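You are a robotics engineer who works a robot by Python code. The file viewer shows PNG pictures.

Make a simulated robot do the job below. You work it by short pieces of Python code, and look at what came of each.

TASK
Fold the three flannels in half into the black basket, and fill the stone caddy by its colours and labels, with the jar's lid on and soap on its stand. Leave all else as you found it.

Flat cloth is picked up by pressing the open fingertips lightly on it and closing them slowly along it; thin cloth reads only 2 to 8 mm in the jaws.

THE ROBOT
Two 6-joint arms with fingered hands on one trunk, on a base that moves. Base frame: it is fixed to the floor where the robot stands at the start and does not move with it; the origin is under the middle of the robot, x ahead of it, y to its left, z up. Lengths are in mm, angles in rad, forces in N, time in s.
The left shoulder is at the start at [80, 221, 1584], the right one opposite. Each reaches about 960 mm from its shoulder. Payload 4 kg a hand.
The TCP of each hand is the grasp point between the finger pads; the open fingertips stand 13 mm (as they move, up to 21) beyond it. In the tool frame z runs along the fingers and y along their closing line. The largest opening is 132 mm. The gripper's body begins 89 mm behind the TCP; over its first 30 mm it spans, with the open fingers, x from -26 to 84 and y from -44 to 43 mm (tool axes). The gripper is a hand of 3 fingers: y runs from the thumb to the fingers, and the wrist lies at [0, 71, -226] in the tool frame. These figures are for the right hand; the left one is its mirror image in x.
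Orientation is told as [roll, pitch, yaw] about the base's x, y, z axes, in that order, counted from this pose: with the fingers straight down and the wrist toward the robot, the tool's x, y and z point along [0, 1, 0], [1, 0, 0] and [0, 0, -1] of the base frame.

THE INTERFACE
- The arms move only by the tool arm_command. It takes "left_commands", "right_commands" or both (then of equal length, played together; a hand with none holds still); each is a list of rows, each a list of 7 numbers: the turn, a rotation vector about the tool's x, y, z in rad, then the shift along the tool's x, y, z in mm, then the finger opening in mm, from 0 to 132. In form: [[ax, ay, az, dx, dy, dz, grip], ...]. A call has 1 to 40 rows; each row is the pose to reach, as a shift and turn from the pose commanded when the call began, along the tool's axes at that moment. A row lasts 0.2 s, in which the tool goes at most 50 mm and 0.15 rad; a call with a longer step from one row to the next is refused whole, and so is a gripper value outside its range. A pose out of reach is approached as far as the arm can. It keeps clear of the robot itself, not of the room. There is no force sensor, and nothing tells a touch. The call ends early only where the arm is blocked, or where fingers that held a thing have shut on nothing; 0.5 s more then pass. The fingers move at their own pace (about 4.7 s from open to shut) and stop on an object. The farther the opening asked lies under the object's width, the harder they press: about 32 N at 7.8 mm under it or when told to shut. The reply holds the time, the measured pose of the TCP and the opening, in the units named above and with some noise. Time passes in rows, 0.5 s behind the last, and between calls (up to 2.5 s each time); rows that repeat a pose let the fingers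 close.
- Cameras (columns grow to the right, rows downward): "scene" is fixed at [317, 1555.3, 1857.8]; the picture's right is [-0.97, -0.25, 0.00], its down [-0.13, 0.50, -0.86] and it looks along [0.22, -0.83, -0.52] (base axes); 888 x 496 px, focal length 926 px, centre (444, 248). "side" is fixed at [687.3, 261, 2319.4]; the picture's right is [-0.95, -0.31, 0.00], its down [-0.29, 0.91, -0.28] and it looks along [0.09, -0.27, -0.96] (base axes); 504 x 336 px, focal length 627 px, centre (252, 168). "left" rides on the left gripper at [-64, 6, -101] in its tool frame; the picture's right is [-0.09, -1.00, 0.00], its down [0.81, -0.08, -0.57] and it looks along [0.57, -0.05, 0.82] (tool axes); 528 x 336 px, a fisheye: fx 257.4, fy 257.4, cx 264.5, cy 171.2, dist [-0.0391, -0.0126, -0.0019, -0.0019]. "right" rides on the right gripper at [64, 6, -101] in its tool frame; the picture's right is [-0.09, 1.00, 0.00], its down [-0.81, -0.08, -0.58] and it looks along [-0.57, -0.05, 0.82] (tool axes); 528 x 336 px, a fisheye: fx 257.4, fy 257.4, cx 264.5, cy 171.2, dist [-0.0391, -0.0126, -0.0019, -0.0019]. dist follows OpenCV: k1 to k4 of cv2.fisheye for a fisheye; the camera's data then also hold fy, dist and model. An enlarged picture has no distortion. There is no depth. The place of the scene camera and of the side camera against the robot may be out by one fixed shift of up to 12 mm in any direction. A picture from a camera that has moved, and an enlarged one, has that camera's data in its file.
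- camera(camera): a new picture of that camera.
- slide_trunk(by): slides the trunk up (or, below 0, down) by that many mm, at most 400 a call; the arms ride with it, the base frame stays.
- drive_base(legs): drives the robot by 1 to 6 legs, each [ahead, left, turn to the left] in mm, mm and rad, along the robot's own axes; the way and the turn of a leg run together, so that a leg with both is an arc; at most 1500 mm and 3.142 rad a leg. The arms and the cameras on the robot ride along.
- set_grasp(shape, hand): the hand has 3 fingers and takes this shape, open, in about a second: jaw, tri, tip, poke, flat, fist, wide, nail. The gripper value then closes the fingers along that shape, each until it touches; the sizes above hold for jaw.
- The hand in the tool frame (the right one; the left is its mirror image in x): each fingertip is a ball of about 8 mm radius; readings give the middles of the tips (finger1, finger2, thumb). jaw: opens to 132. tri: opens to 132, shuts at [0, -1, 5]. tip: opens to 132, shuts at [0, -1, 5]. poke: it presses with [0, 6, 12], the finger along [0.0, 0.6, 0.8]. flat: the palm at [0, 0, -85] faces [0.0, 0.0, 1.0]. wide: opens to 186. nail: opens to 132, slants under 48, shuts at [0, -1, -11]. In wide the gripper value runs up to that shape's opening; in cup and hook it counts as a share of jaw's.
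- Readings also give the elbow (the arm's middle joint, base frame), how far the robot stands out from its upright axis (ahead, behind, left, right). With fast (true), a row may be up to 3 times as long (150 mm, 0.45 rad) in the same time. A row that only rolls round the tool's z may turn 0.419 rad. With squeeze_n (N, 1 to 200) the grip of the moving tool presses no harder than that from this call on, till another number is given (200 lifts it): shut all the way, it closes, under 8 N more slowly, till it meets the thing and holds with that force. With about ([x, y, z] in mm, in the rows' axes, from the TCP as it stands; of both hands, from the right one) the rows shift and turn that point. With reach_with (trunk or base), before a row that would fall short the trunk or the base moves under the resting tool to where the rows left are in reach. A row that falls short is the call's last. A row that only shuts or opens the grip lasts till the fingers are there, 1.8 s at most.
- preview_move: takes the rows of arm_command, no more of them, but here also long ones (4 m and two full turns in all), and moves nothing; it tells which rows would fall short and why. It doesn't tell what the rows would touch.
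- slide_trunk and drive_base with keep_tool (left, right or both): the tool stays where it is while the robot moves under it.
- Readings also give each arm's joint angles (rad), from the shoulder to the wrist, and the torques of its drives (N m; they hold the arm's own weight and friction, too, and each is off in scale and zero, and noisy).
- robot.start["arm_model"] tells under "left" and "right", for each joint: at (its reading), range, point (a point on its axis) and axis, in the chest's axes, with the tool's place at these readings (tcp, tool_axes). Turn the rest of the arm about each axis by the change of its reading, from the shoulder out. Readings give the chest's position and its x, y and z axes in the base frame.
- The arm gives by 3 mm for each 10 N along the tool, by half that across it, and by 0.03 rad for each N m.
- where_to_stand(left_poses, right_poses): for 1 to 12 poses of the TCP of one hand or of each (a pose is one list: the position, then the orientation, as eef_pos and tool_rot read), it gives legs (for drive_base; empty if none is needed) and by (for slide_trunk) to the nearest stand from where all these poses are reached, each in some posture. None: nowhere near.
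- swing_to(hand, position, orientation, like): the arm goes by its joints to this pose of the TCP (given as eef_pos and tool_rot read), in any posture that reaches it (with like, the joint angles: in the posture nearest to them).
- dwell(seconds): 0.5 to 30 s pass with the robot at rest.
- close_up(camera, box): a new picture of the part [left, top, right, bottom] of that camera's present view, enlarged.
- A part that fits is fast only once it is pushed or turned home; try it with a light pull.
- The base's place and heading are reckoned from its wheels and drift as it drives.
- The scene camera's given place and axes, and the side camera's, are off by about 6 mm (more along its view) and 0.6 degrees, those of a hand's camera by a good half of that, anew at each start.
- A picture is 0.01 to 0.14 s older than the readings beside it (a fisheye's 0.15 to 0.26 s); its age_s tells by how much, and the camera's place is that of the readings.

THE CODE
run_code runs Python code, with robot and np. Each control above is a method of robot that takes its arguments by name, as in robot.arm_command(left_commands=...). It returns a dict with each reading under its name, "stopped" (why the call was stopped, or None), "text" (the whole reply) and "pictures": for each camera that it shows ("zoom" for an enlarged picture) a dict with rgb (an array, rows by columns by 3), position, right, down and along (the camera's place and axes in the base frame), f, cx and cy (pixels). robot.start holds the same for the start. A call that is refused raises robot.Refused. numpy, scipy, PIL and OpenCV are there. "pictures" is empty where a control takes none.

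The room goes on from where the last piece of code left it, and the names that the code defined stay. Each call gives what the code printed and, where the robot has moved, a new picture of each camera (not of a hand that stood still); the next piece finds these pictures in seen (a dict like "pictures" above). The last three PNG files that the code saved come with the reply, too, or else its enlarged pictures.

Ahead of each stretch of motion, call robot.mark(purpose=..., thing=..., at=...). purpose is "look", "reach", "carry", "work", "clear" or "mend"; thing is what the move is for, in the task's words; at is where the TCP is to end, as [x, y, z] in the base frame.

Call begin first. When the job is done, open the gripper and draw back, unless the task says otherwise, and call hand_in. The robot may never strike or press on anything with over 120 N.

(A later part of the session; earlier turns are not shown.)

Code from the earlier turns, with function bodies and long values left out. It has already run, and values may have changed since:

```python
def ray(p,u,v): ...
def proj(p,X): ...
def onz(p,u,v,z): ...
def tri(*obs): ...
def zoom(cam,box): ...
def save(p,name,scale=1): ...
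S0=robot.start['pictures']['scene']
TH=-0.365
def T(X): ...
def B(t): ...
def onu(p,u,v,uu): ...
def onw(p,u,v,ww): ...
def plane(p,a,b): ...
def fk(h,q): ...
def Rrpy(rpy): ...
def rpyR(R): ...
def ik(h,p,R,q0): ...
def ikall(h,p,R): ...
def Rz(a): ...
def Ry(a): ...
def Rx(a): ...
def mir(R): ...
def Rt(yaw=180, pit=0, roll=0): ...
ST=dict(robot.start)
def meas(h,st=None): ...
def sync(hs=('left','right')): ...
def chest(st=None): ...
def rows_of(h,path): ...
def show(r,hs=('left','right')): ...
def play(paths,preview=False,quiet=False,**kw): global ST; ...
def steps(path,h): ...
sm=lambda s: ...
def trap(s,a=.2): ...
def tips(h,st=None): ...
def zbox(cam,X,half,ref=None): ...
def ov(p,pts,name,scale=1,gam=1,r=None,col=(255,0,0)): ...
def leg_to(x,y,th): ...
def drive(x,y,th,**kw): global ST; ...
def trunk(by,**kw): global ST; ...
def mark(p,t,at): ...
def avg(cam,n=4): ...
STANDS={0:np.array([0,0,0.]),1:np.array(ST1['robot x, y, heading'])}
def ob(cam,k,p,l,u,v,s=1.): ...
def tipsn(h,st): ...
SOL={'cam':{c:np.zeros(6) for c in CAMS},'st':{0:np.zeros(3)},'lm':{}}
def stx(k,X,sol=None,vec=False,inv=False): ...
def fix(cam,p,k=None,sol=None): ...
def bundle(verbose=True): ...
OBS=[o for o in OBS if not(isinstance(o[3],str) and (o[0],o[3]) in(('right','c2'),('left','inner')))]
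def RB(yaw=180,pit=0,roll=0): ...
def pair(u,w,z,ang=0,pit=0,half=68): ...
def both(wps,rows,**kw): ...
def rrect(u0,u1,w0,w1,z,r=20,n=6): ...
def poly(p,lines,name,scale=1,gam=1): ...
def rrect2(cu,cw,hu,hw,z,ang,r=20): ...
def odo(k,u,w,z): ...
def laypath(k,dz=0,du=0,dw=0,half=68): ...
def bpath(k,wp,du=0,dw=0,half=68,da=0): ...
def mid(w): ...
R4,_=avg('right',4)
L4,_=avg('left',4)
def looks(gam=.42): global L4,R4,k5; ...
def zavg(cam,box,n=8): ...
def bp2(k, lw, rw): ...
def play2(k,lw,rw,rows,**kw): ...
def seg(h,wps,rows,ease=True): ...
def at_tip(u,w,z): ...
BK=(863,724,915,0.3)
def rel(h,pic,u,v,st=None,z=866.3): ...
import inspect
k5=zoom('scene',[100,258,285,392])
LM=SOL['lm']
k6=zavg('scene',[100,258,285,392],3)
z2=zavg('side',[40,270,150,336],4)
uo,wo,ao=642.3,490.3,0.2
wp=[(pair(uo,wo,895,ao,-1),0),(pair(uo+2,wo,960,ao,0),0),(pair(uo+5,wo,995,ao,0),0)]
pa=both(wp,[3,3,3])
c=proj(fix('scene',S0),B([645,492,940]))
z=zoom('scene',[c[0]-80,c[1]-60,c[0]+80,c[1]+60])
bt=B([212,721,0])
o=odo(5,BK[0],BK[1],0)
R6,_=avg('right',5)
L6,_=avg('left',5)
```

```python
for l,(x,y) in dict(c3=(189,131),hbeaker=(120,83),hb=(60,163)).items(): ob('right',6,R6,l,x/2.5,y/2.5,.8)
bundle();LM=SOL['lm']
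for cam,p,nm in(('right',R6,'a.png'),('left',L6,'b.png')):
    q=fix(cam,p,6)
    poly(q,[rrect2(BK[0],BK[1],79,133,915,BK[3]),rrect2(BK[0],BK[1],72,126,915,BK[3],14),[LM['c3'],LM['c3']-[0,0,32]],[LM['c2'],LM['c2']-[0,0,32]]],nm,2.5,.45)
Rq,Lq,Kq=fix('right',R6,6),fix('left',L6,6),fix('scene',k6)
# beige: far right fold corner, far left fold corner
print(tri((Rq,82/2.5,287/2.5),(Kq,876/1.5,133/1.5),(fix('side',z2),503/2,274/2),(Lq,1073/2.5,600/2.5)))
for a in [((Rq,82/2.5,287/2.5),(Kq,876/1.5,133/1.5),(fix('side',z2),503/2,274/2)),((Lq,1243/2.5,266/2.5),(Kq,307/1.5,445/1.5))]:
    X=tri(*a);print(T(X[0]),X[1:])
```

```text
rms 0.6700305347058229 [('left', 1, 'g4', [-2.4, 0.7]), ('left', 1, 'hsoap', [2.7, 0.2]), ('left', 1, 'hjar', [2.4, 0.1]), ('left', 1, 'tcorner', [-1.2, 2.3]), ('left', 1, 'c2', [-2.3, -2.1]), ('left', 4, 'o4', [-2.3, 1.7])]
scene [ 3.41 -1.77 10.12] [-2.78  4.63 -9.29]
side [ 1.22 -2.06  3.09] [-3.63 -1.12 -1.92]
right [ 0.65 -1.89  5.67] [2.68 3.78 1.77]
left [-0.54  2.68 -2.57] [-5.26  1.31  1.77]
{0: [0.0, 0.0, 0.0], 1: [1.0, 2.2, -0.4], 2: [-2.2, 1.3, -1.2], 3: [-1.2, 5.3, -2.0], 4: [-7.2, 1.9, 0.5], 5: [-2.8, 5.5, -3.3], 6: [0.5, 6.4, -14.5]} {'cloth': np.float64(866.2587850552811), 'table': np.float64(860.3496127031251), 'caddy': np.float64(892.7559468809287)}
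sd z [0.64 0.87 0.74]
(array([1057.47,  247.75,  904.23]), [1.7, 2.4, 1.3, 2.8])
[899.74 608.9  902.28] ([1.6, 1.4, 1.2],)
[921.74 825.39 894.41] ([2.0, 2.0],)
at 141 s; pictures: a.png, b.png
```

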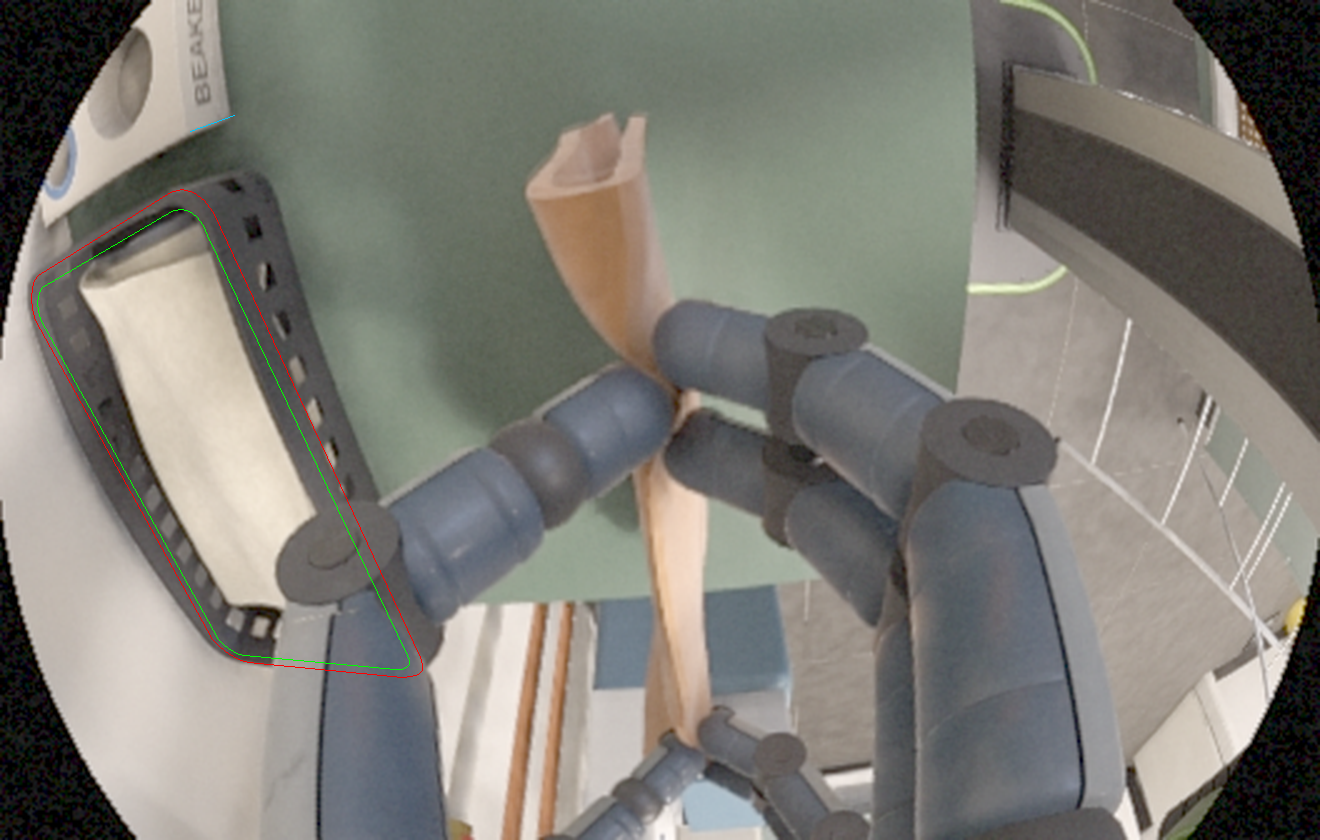

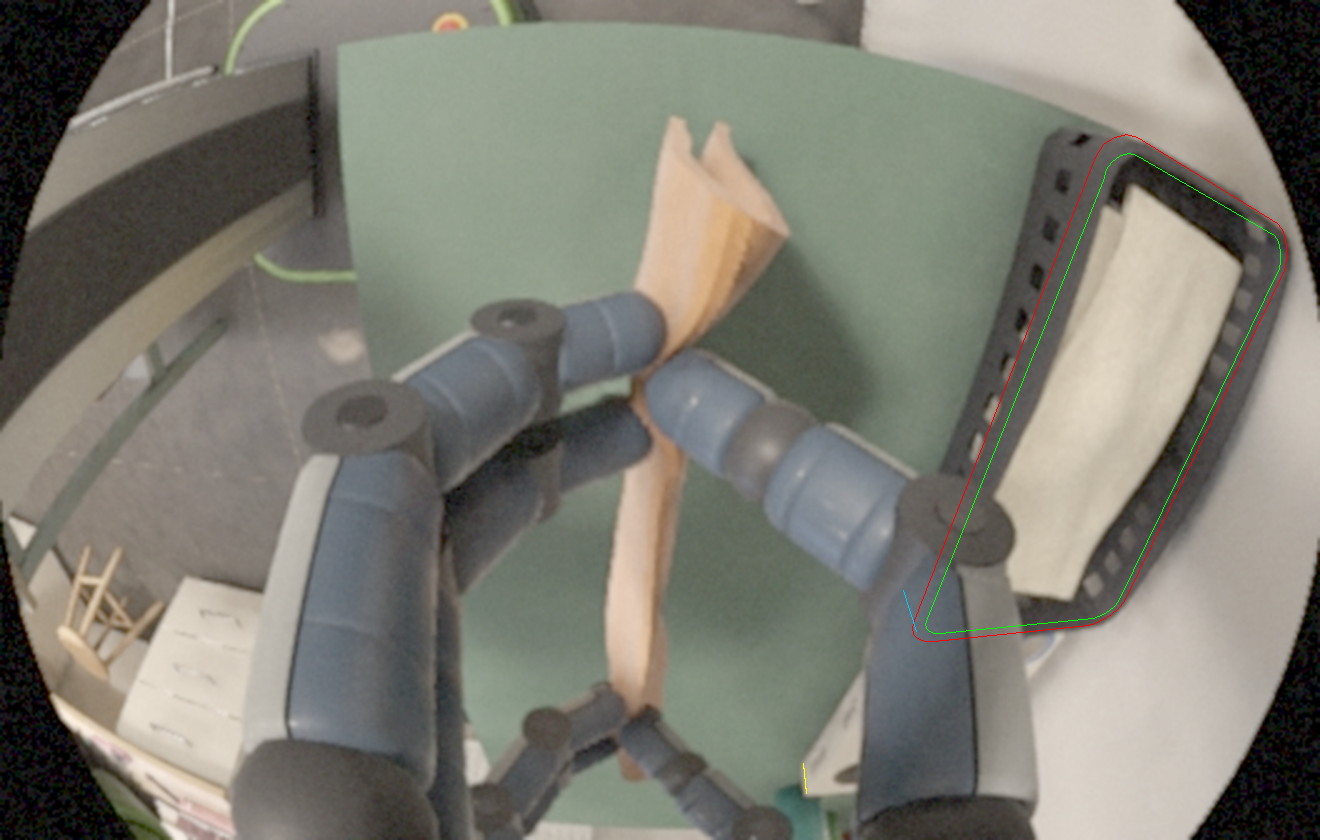

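```python
wp=bpath(6,[(748,986,0),(806,957,10),(850,939,20),(884,928,25),(904,916,27)],dw=1,da=-.5)
pa=both(wp,[5,4,4,4,4]);print([steps(pa[h],h) for h in pa])
r=play(pa,preview=True)
mark('carry','orange flannel',wp[-1][0]['right'][0])
r=play(pa)
looks()
```

```text
[(np.float64(27.768736590484547), 0.05661920651521677), (np.float64(28.058235812139266), 0.05683586373698799)]
every row is in reach
left fingertips at the last pose, as now bent (base frame): [[1128.0, 433.0, 910.0], [1120.0, 410.0, 910.0], [1134.0, 418.0, 919.0]]
right fingertips at the last pose, as now bent (base frame): [[1073.0, 282.0, 910.0], [1081.0, 305.0, 910.0], [1087.0, 290.0, 919.0]]
t 146.0 stopped: None base [454.6, 598.3, -0.364] chest z 1463.6
  left T [905.09 794.62 916.7 ] err [ 0.02 -1.67  0.7 ] rot [-0.002, 0.001, -0.005] w 8.2 tips [[-11.4, 7.9, 3.4], [11.8, 7.9, 3.3], [0.4, -5.9, 0.4]] 
     q [-0.325, 0.244, 0.0, 1.374, -0.607, -0.548, -2.475] tq [0.72, 13.87, -0.42, 7.41, -0.63, 0.69, -0.15]
  right T [906.01 659.12 916.8 ] err [-0.56 -1.18  0.8 ] rot [0.002, -0.003, 0.001] w 8.7 tips [[11.7, 7.7, 3.4], [-12.2, 7.8, 3.5], [0.7, -5.6, -0.8]] 
     q [-0.333, 0.25, 0.0, 1.367, -0.602, -0.541, -2.478] tq [1.62, 14.44, -0.14, 7.56, -0.57, 0.64, -0.12]
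at 147 s; pictures: scene, right, left, side, a.png, b.png, k5.png
```

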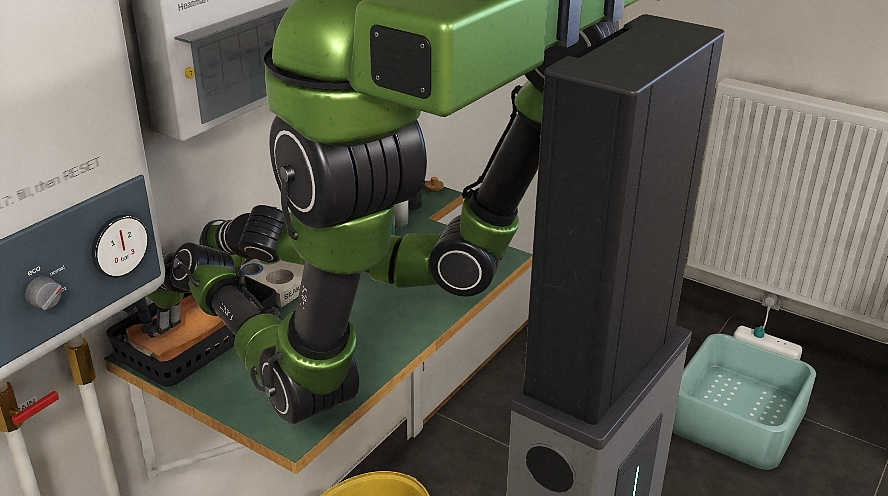

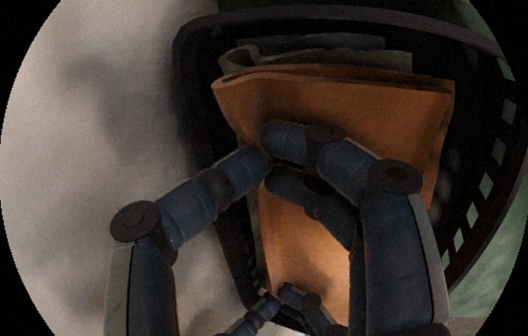

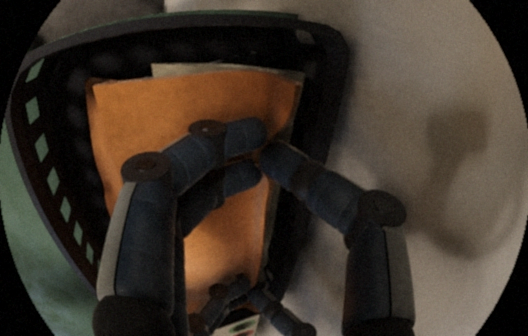

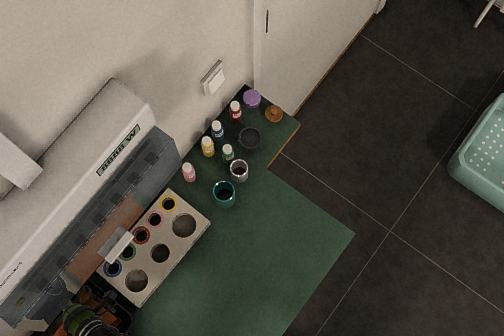

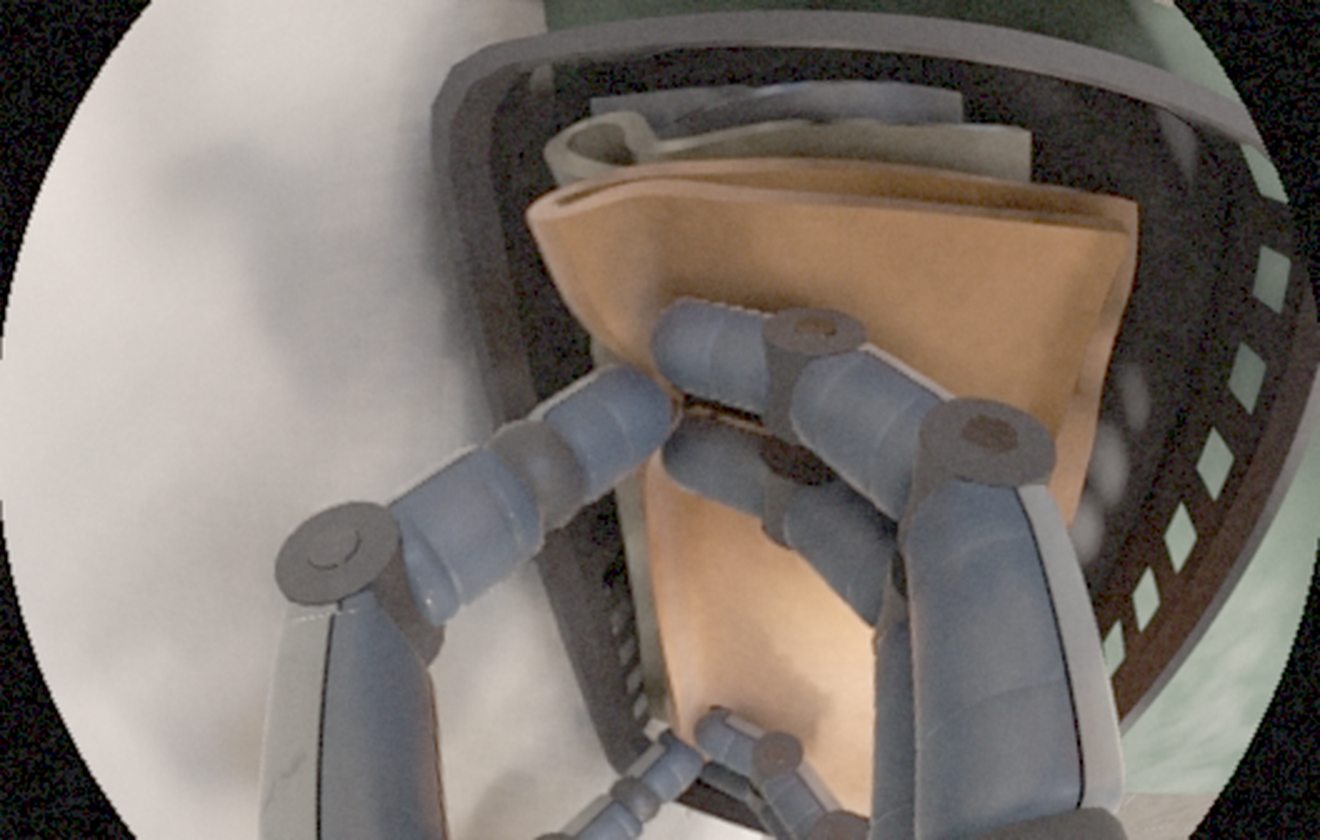

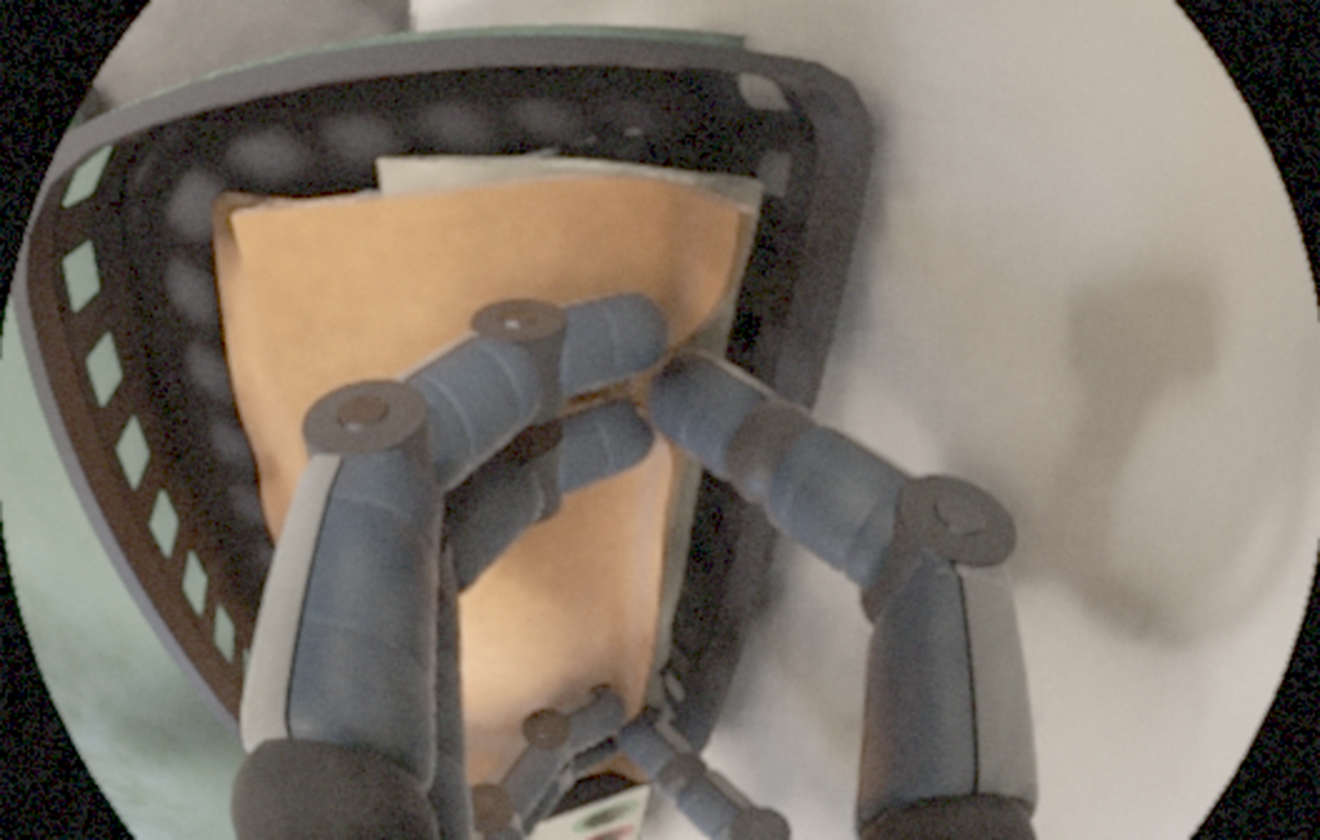

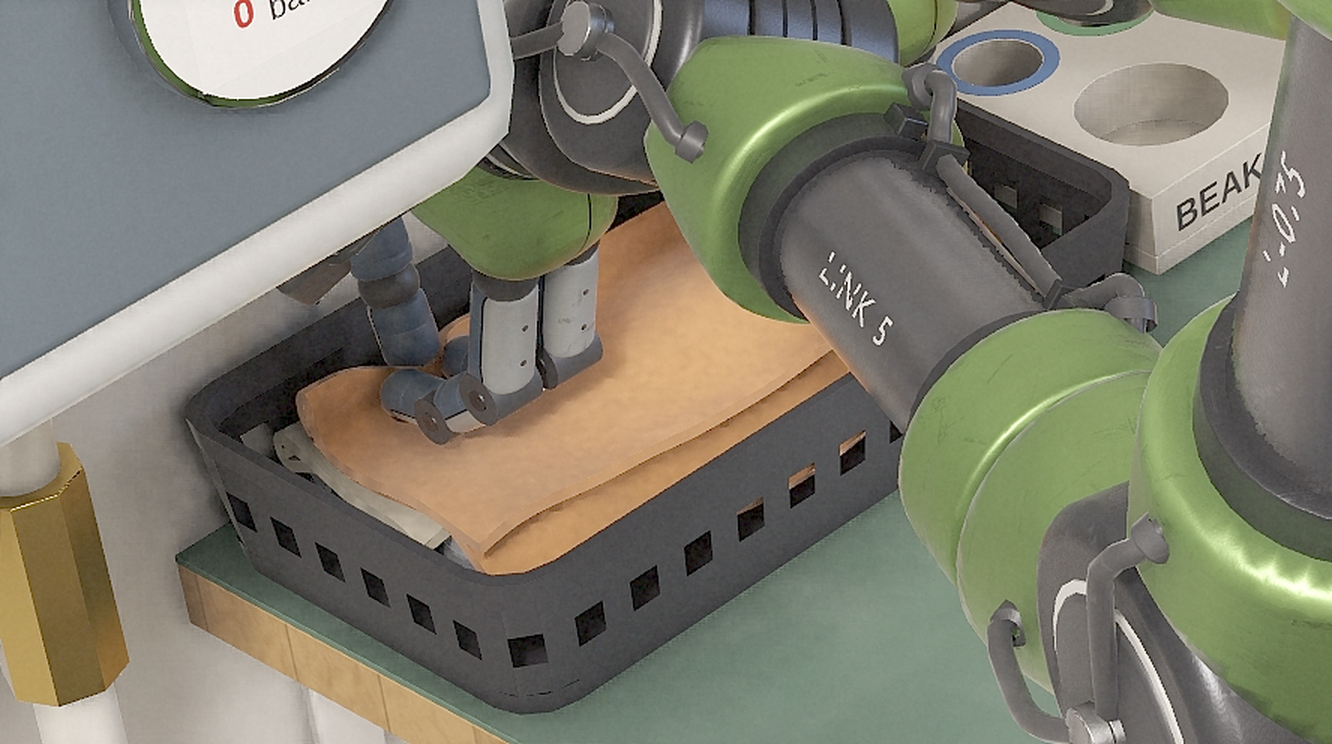

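```python
zl=zavg('left',[70,20,330,130],6);ov(zl,[],'b.png',1.3,.4)
zr=zavg('right',[200,10,470,120],6);ov(zr,[],'a.png',1.3,.4)
zk=zavg('scene',[125,305,205,365],6);ov(zk,[],'k5.png',1.5,.45)
```

```text
at 147 s; pictures: b.png, a.png, k5.png
```

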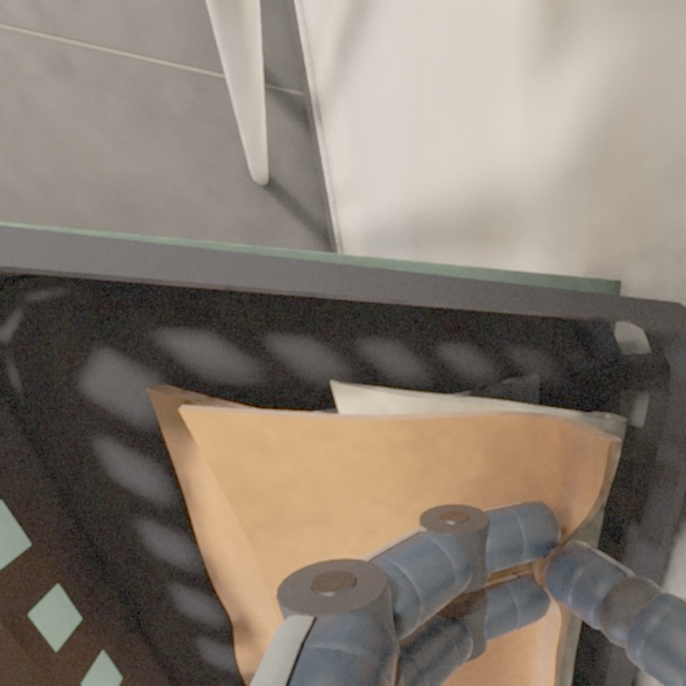

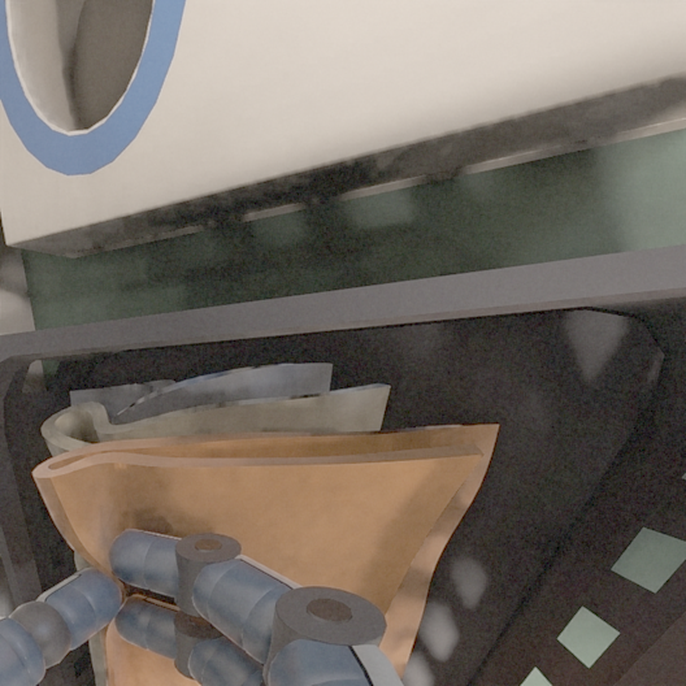

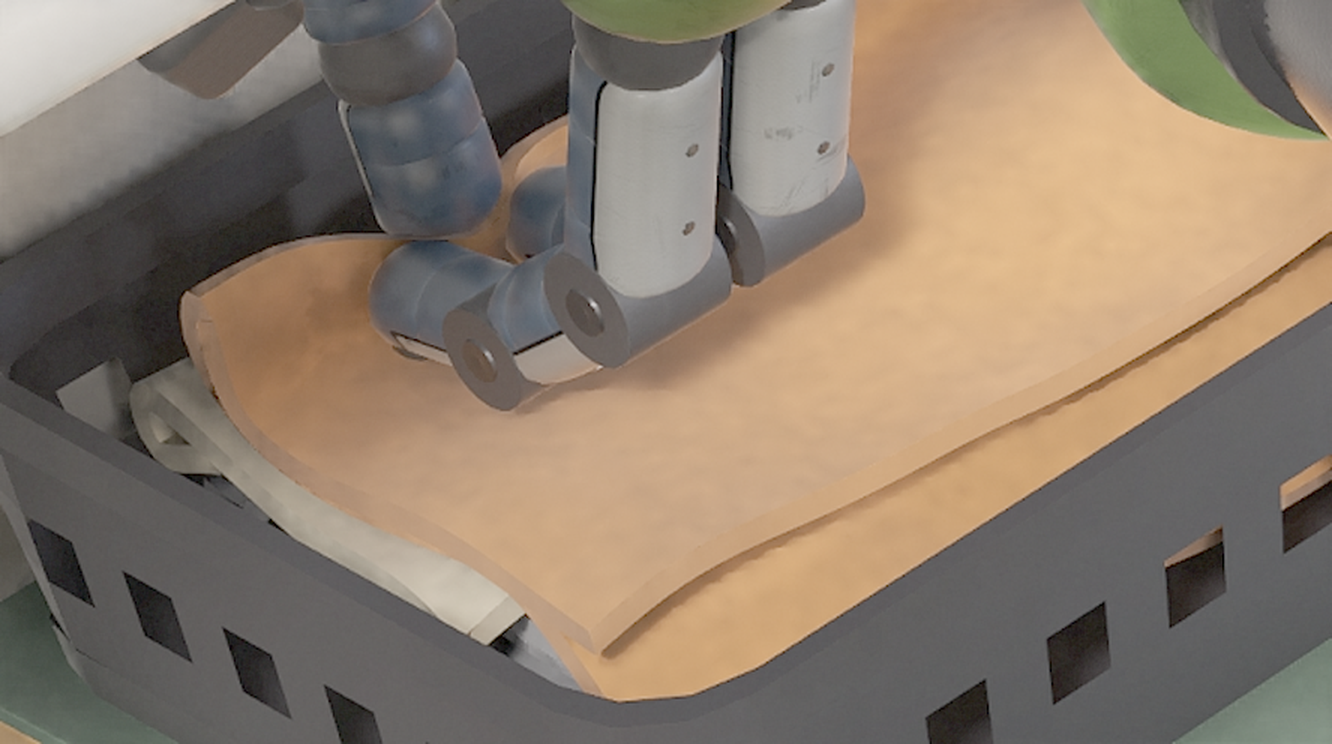

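```python
Lq,Rq,Kq=fix('left',zl,6),fix('right',zr,6),fix('scene',zk)
for nm,a,b in [('beige top corner L',(333,384),(472,633)),('beige fold L',(625,422),(137,390)),('orange top L',(180,409),(590,628)),('orange fold L',(620,442),(186,295))]:
    X=tri((Lq,a[0]/1.3,a[1]/1.3),(Kq,b[0]/1.5,b[1]/1.5));print(nm,T(X[0]),X[1])
for nm,a,z in [('beige low R',(390,383),880),('beige loop R',(45,425),895),('grey R',(332,364),872),('orange low R',(498,424),885),('orange top R',(487,455),895),('orange fold R',(33,470),910)]:
    print(nm,T(onz(Rq,a[0]/1.3,a[1]/1.3,z)))
print('orange low L',T(onz(Lq,148/1.3,390/1.3,885)))
# earlier beige corners
D=fix('side',z2);print('before: top R',T(onz(D,785/2,630/2,890)),'low R',T(onz(D,790/2,525/2,880)),'grey R',T(onz(D,740/2,450/2,872)))
Lq6=fix('left',L6,6);print('before top L',T(onz(Lq6,1131/2.5,186/2.5,888)),'low L',T(onz(Lq6,1104/2.5,206/2.5,882)))
```

```text
beige top corner L [857.48 833.36 887.6 ] [0.8, 0.8]
beige fold L [943.99 821.33 883.53] [0.3, 0.3]
orange top L [830.82 832.25 900.31] [0.2, 0.2]
orange fold L [922.92 824.02 910.66] [0.4, 0.4]
beige low R [844.15 606.42 880.  ]
beige loop R [932.93 611.57 895.  ]
grey R [857.12 602.5  872.  ]
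orange low R [823.25 614.36 885.  ]
orange top R [825.57 618.1  895.  ]
orange fold R [928.75 620.72 910.  ]
orange low L [823.95 832.58 885.  ]
before: top R [793.41 628.6  890.  ] low R [810.76 610.44 880.  ] grey R [833.8  605.49 872.  ]
before top L [829.74 835.96 888.  ] low L [821.94 822.36 882.  ]
at 147 s; pictures: none, as the robot has not moved
```

```python
def dens(L,n=8):
    L=list(L);return [np.array(a)+(np.array(b)-np.array(a))*t for a,b in zip(L,L[1:]+L[:1]) for t in np.arange(n)/n]
for cam,p,nm in(('right',R4,'a.png'),('left',L4,'b.png'),('scene',k5,'k5.png')):
    q=fix(cam,p,6)
    poly(q,[dens(rrect2(BK[0],BK[1],79,133,915,BK[3])),dens(rrect2(BK[0],BK[1],72,126,915,BK[3],14)),dens(rrect2(BK[0],BK[1],68,122,864,BK[3],14))],nm,2.5 if cam!='scene' else 1.5,.35)
```

```text
at 147 s; pictures: a.png, b.png, k5.png
```

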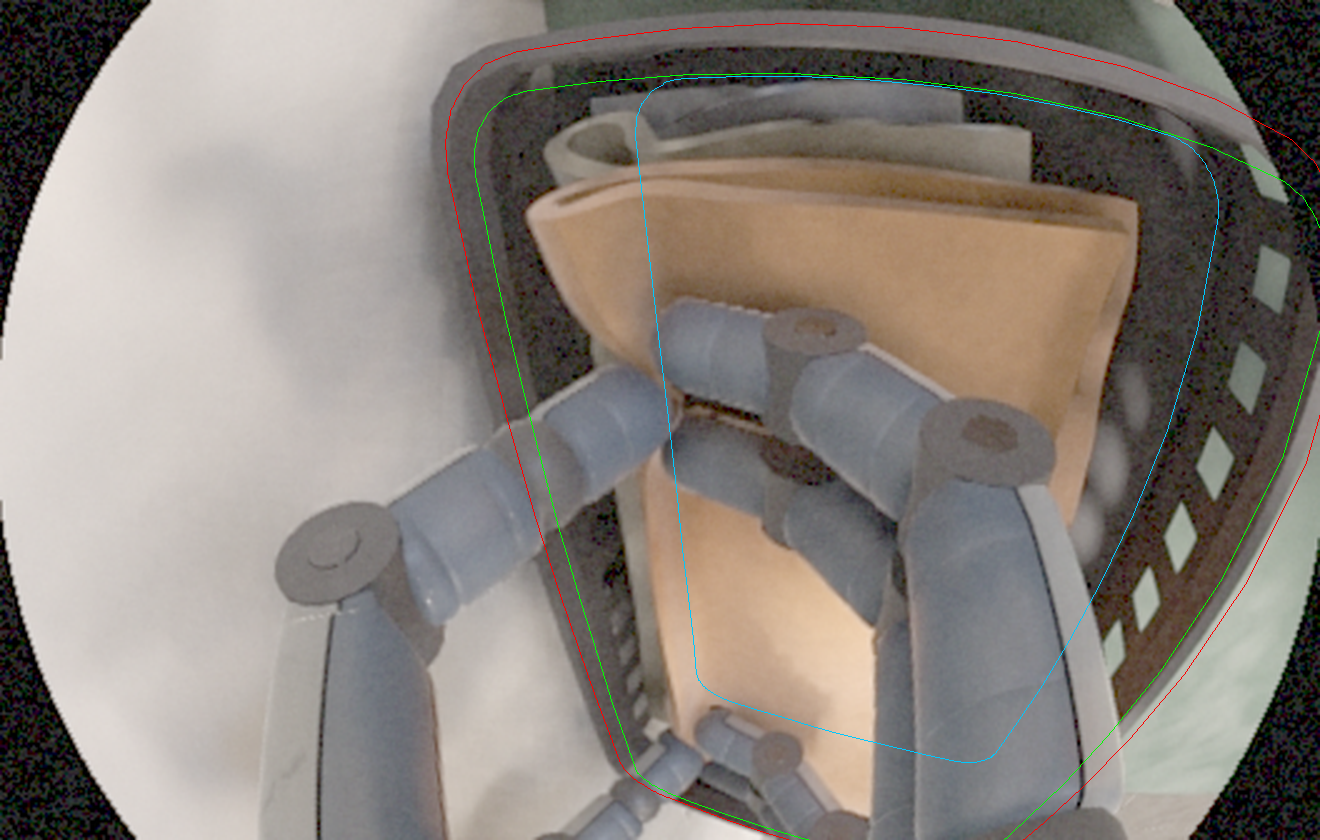

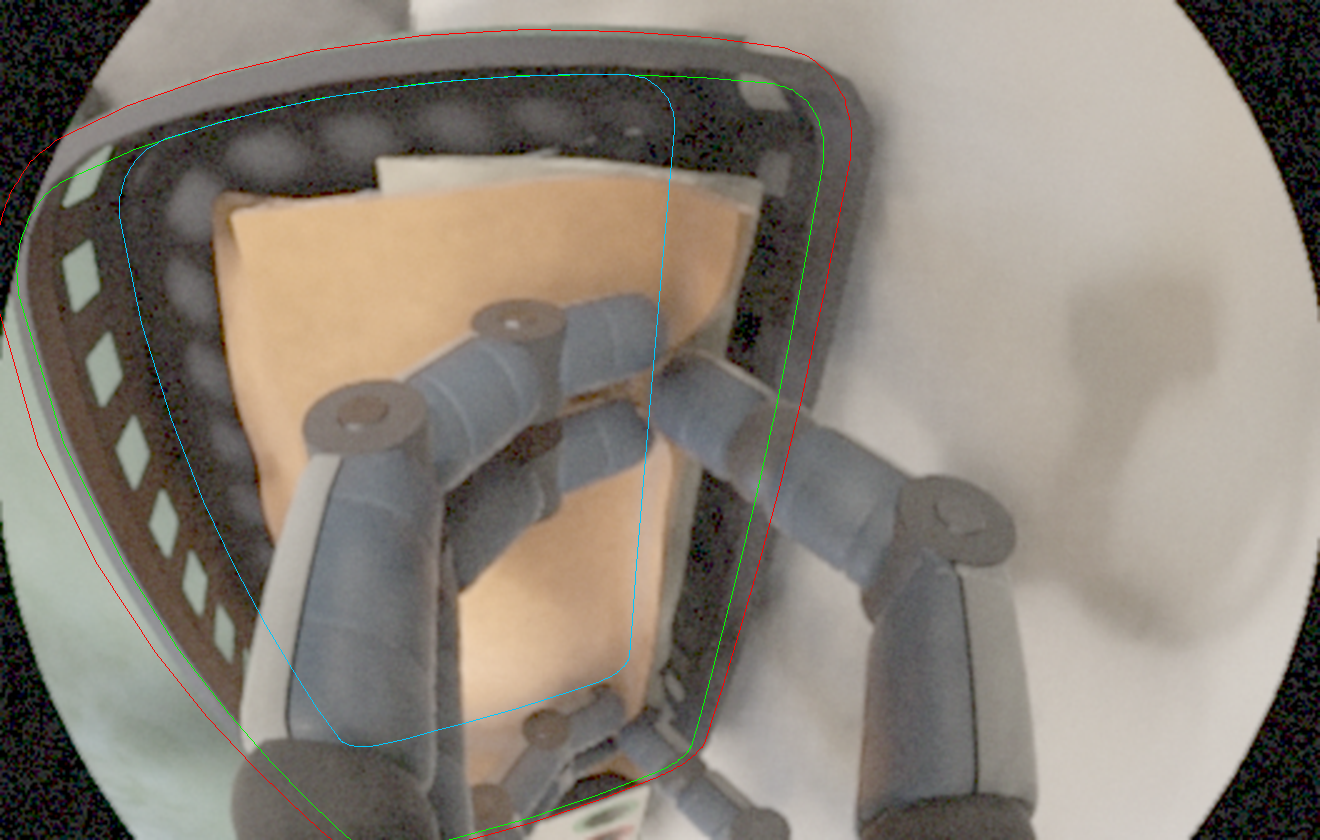

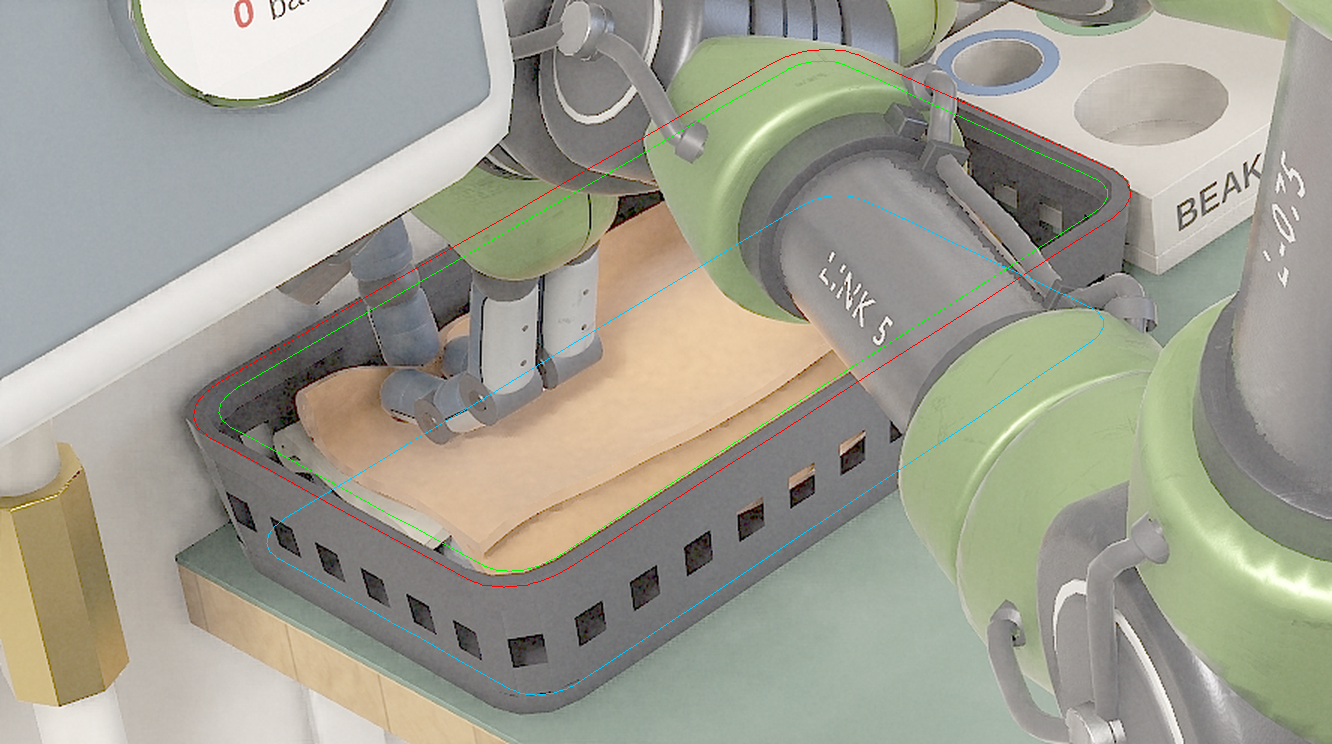

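```python
wp=bpath(6,[(897,916,26,26),(891,930,25,28),(868,958,18,32),(790,984,6,37),(650,990,4,37)],dw=1,da=-.5)
pa=both(wp,[5,2,2,3,4])
print([steps(pa[h],h) for h in pa])
mark('clear','orange flannel',wp[-1][0]['right'][0])
r=play(pa)
looks()
```

```text
[(np.float64(46.31212841814147), 0.08284538426605864), (np.float64(46.31212841814134), 0.08284538426605867)]
t 150.7 stopped: None base [454.6, 598.3, -0.364] chest z 1463.6
  left T [651.46 795.22 989.7 ] err [ 0.39 -1.06 -0.3 ] rot [0.001, -0.004, -0.001] w 35.2 tips [[-12.1, 27.1, 4.3], [12.2, 26.6, 5.8], [-0.3, -27.0, 4.5]] 
     q [-0.503, -0.129, 0.0, 2.176, -0.358, -1.356, -2.683] tq [-0.73, 5.81, -0.31, 6.62, -0.27, 0.47, -0.01]
  right T [653.28 658.79 990.1 ] err [ 0.71 -1.51  0.1 ] rot [-0.003, -0.002, -0.002] w 37.0 tips [[12.3, 27.0, 5.6], [-11.6, 26.2, 5.0], [0.3, -27.9, 4.8]] 
     q [-0.52, -0.117, 0.0, 2.166, -0.36, -1.36, -2.679] tq [0.36, 7.5, -0.32, 6.93, -0.09, 0.5, -0.08]
at 151 s; pictures: scene, right, left, side, a.png, b.png, k5.png
```

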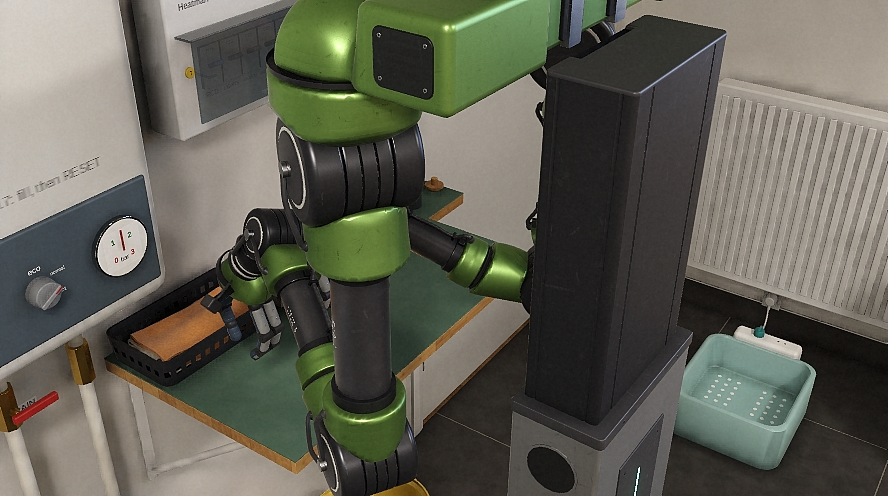

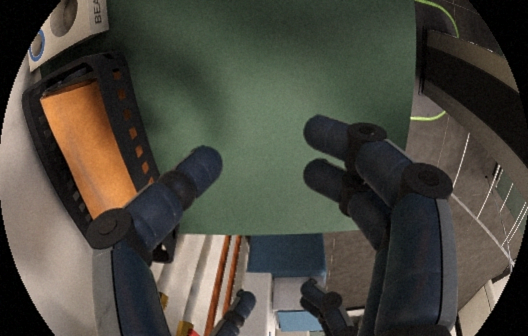

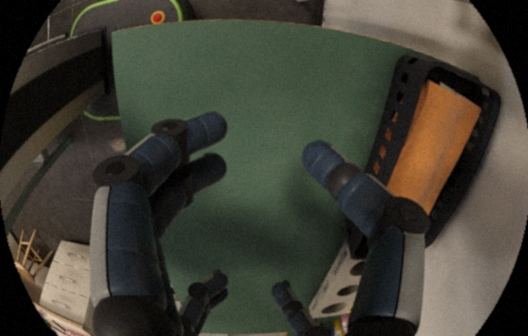

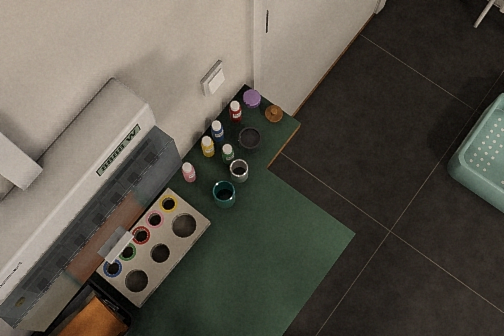

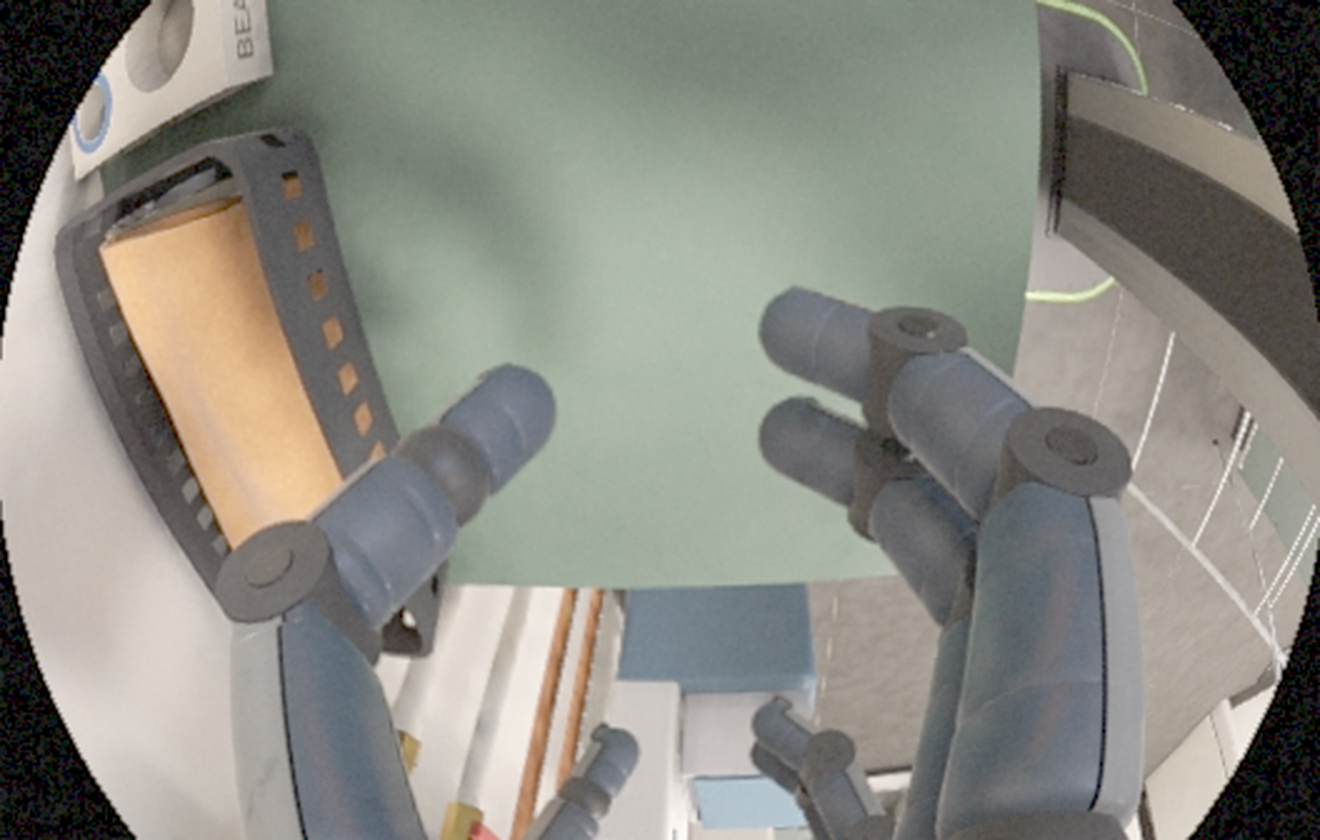

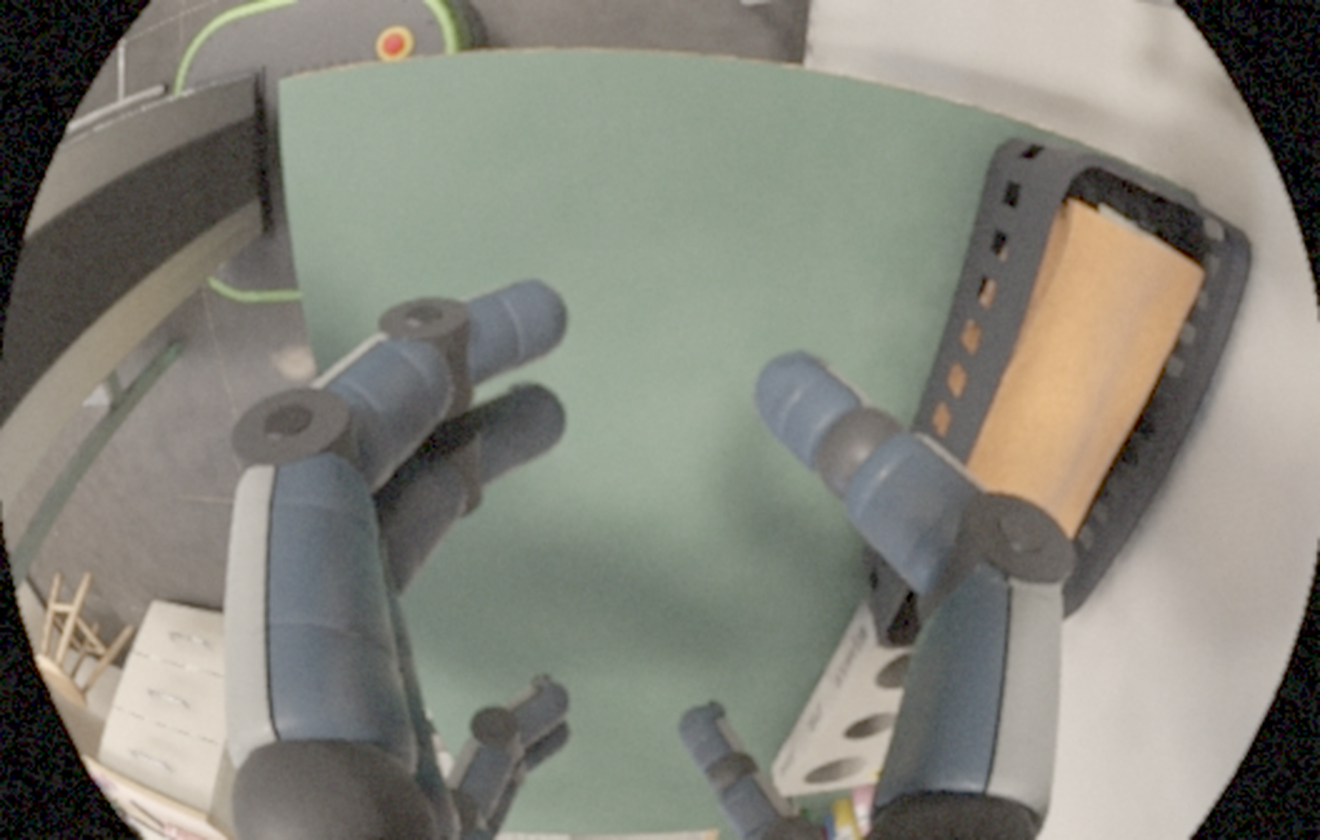

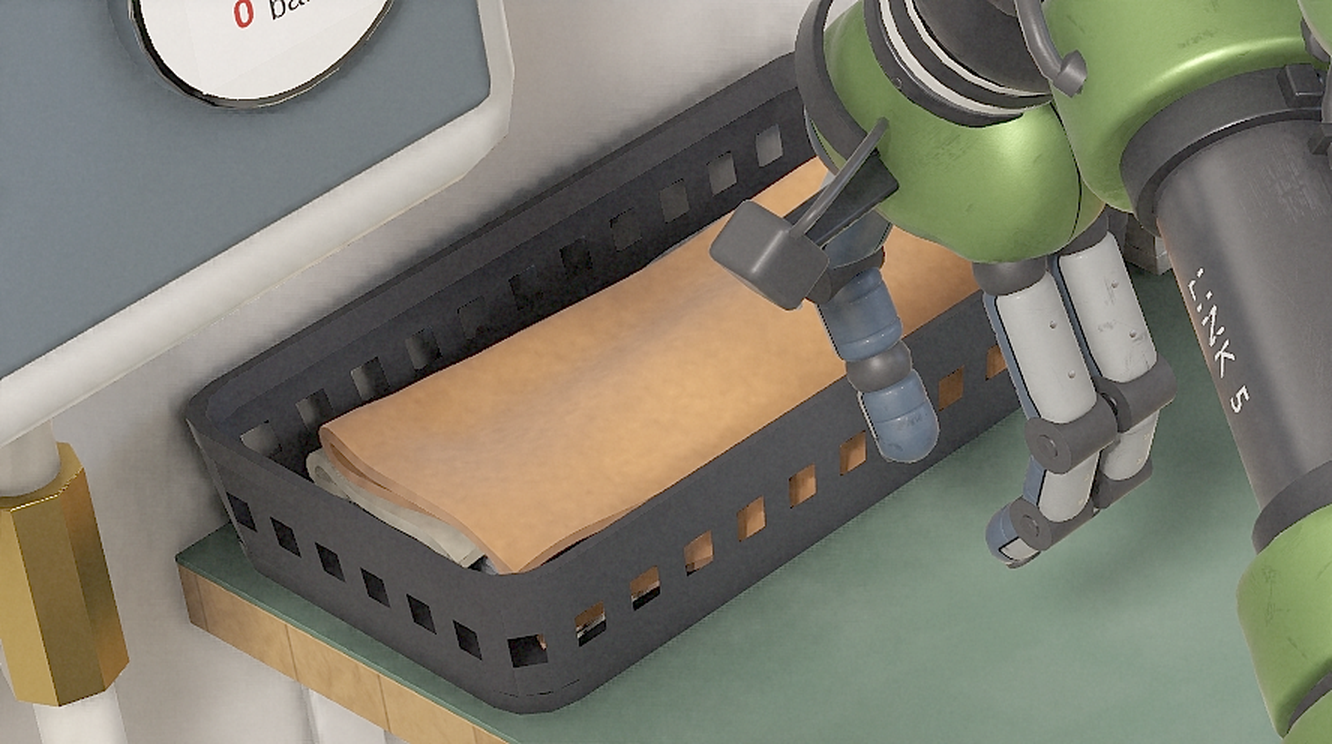

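```python
d1=zavg('side',[200,80,300,147],8);ov(d1,[],'a.png',2.4,.55)
d2=zavg('side',[170,140,270,215],8);ov(d2,[],'b.png',2.4,.55)
d3=zavg('side',[90,185,230,310],8);ov(d3,[],'k5.png',2.4,.6)
print(d1['rgb'].shape,d2['rgb'].shape,d3['rgb'].shape)
```

```text
(336, 504, 3) (336, 504, 3) (336, 504, 3)
at 151 s; pictures: a.png, b.png, k5.png
```

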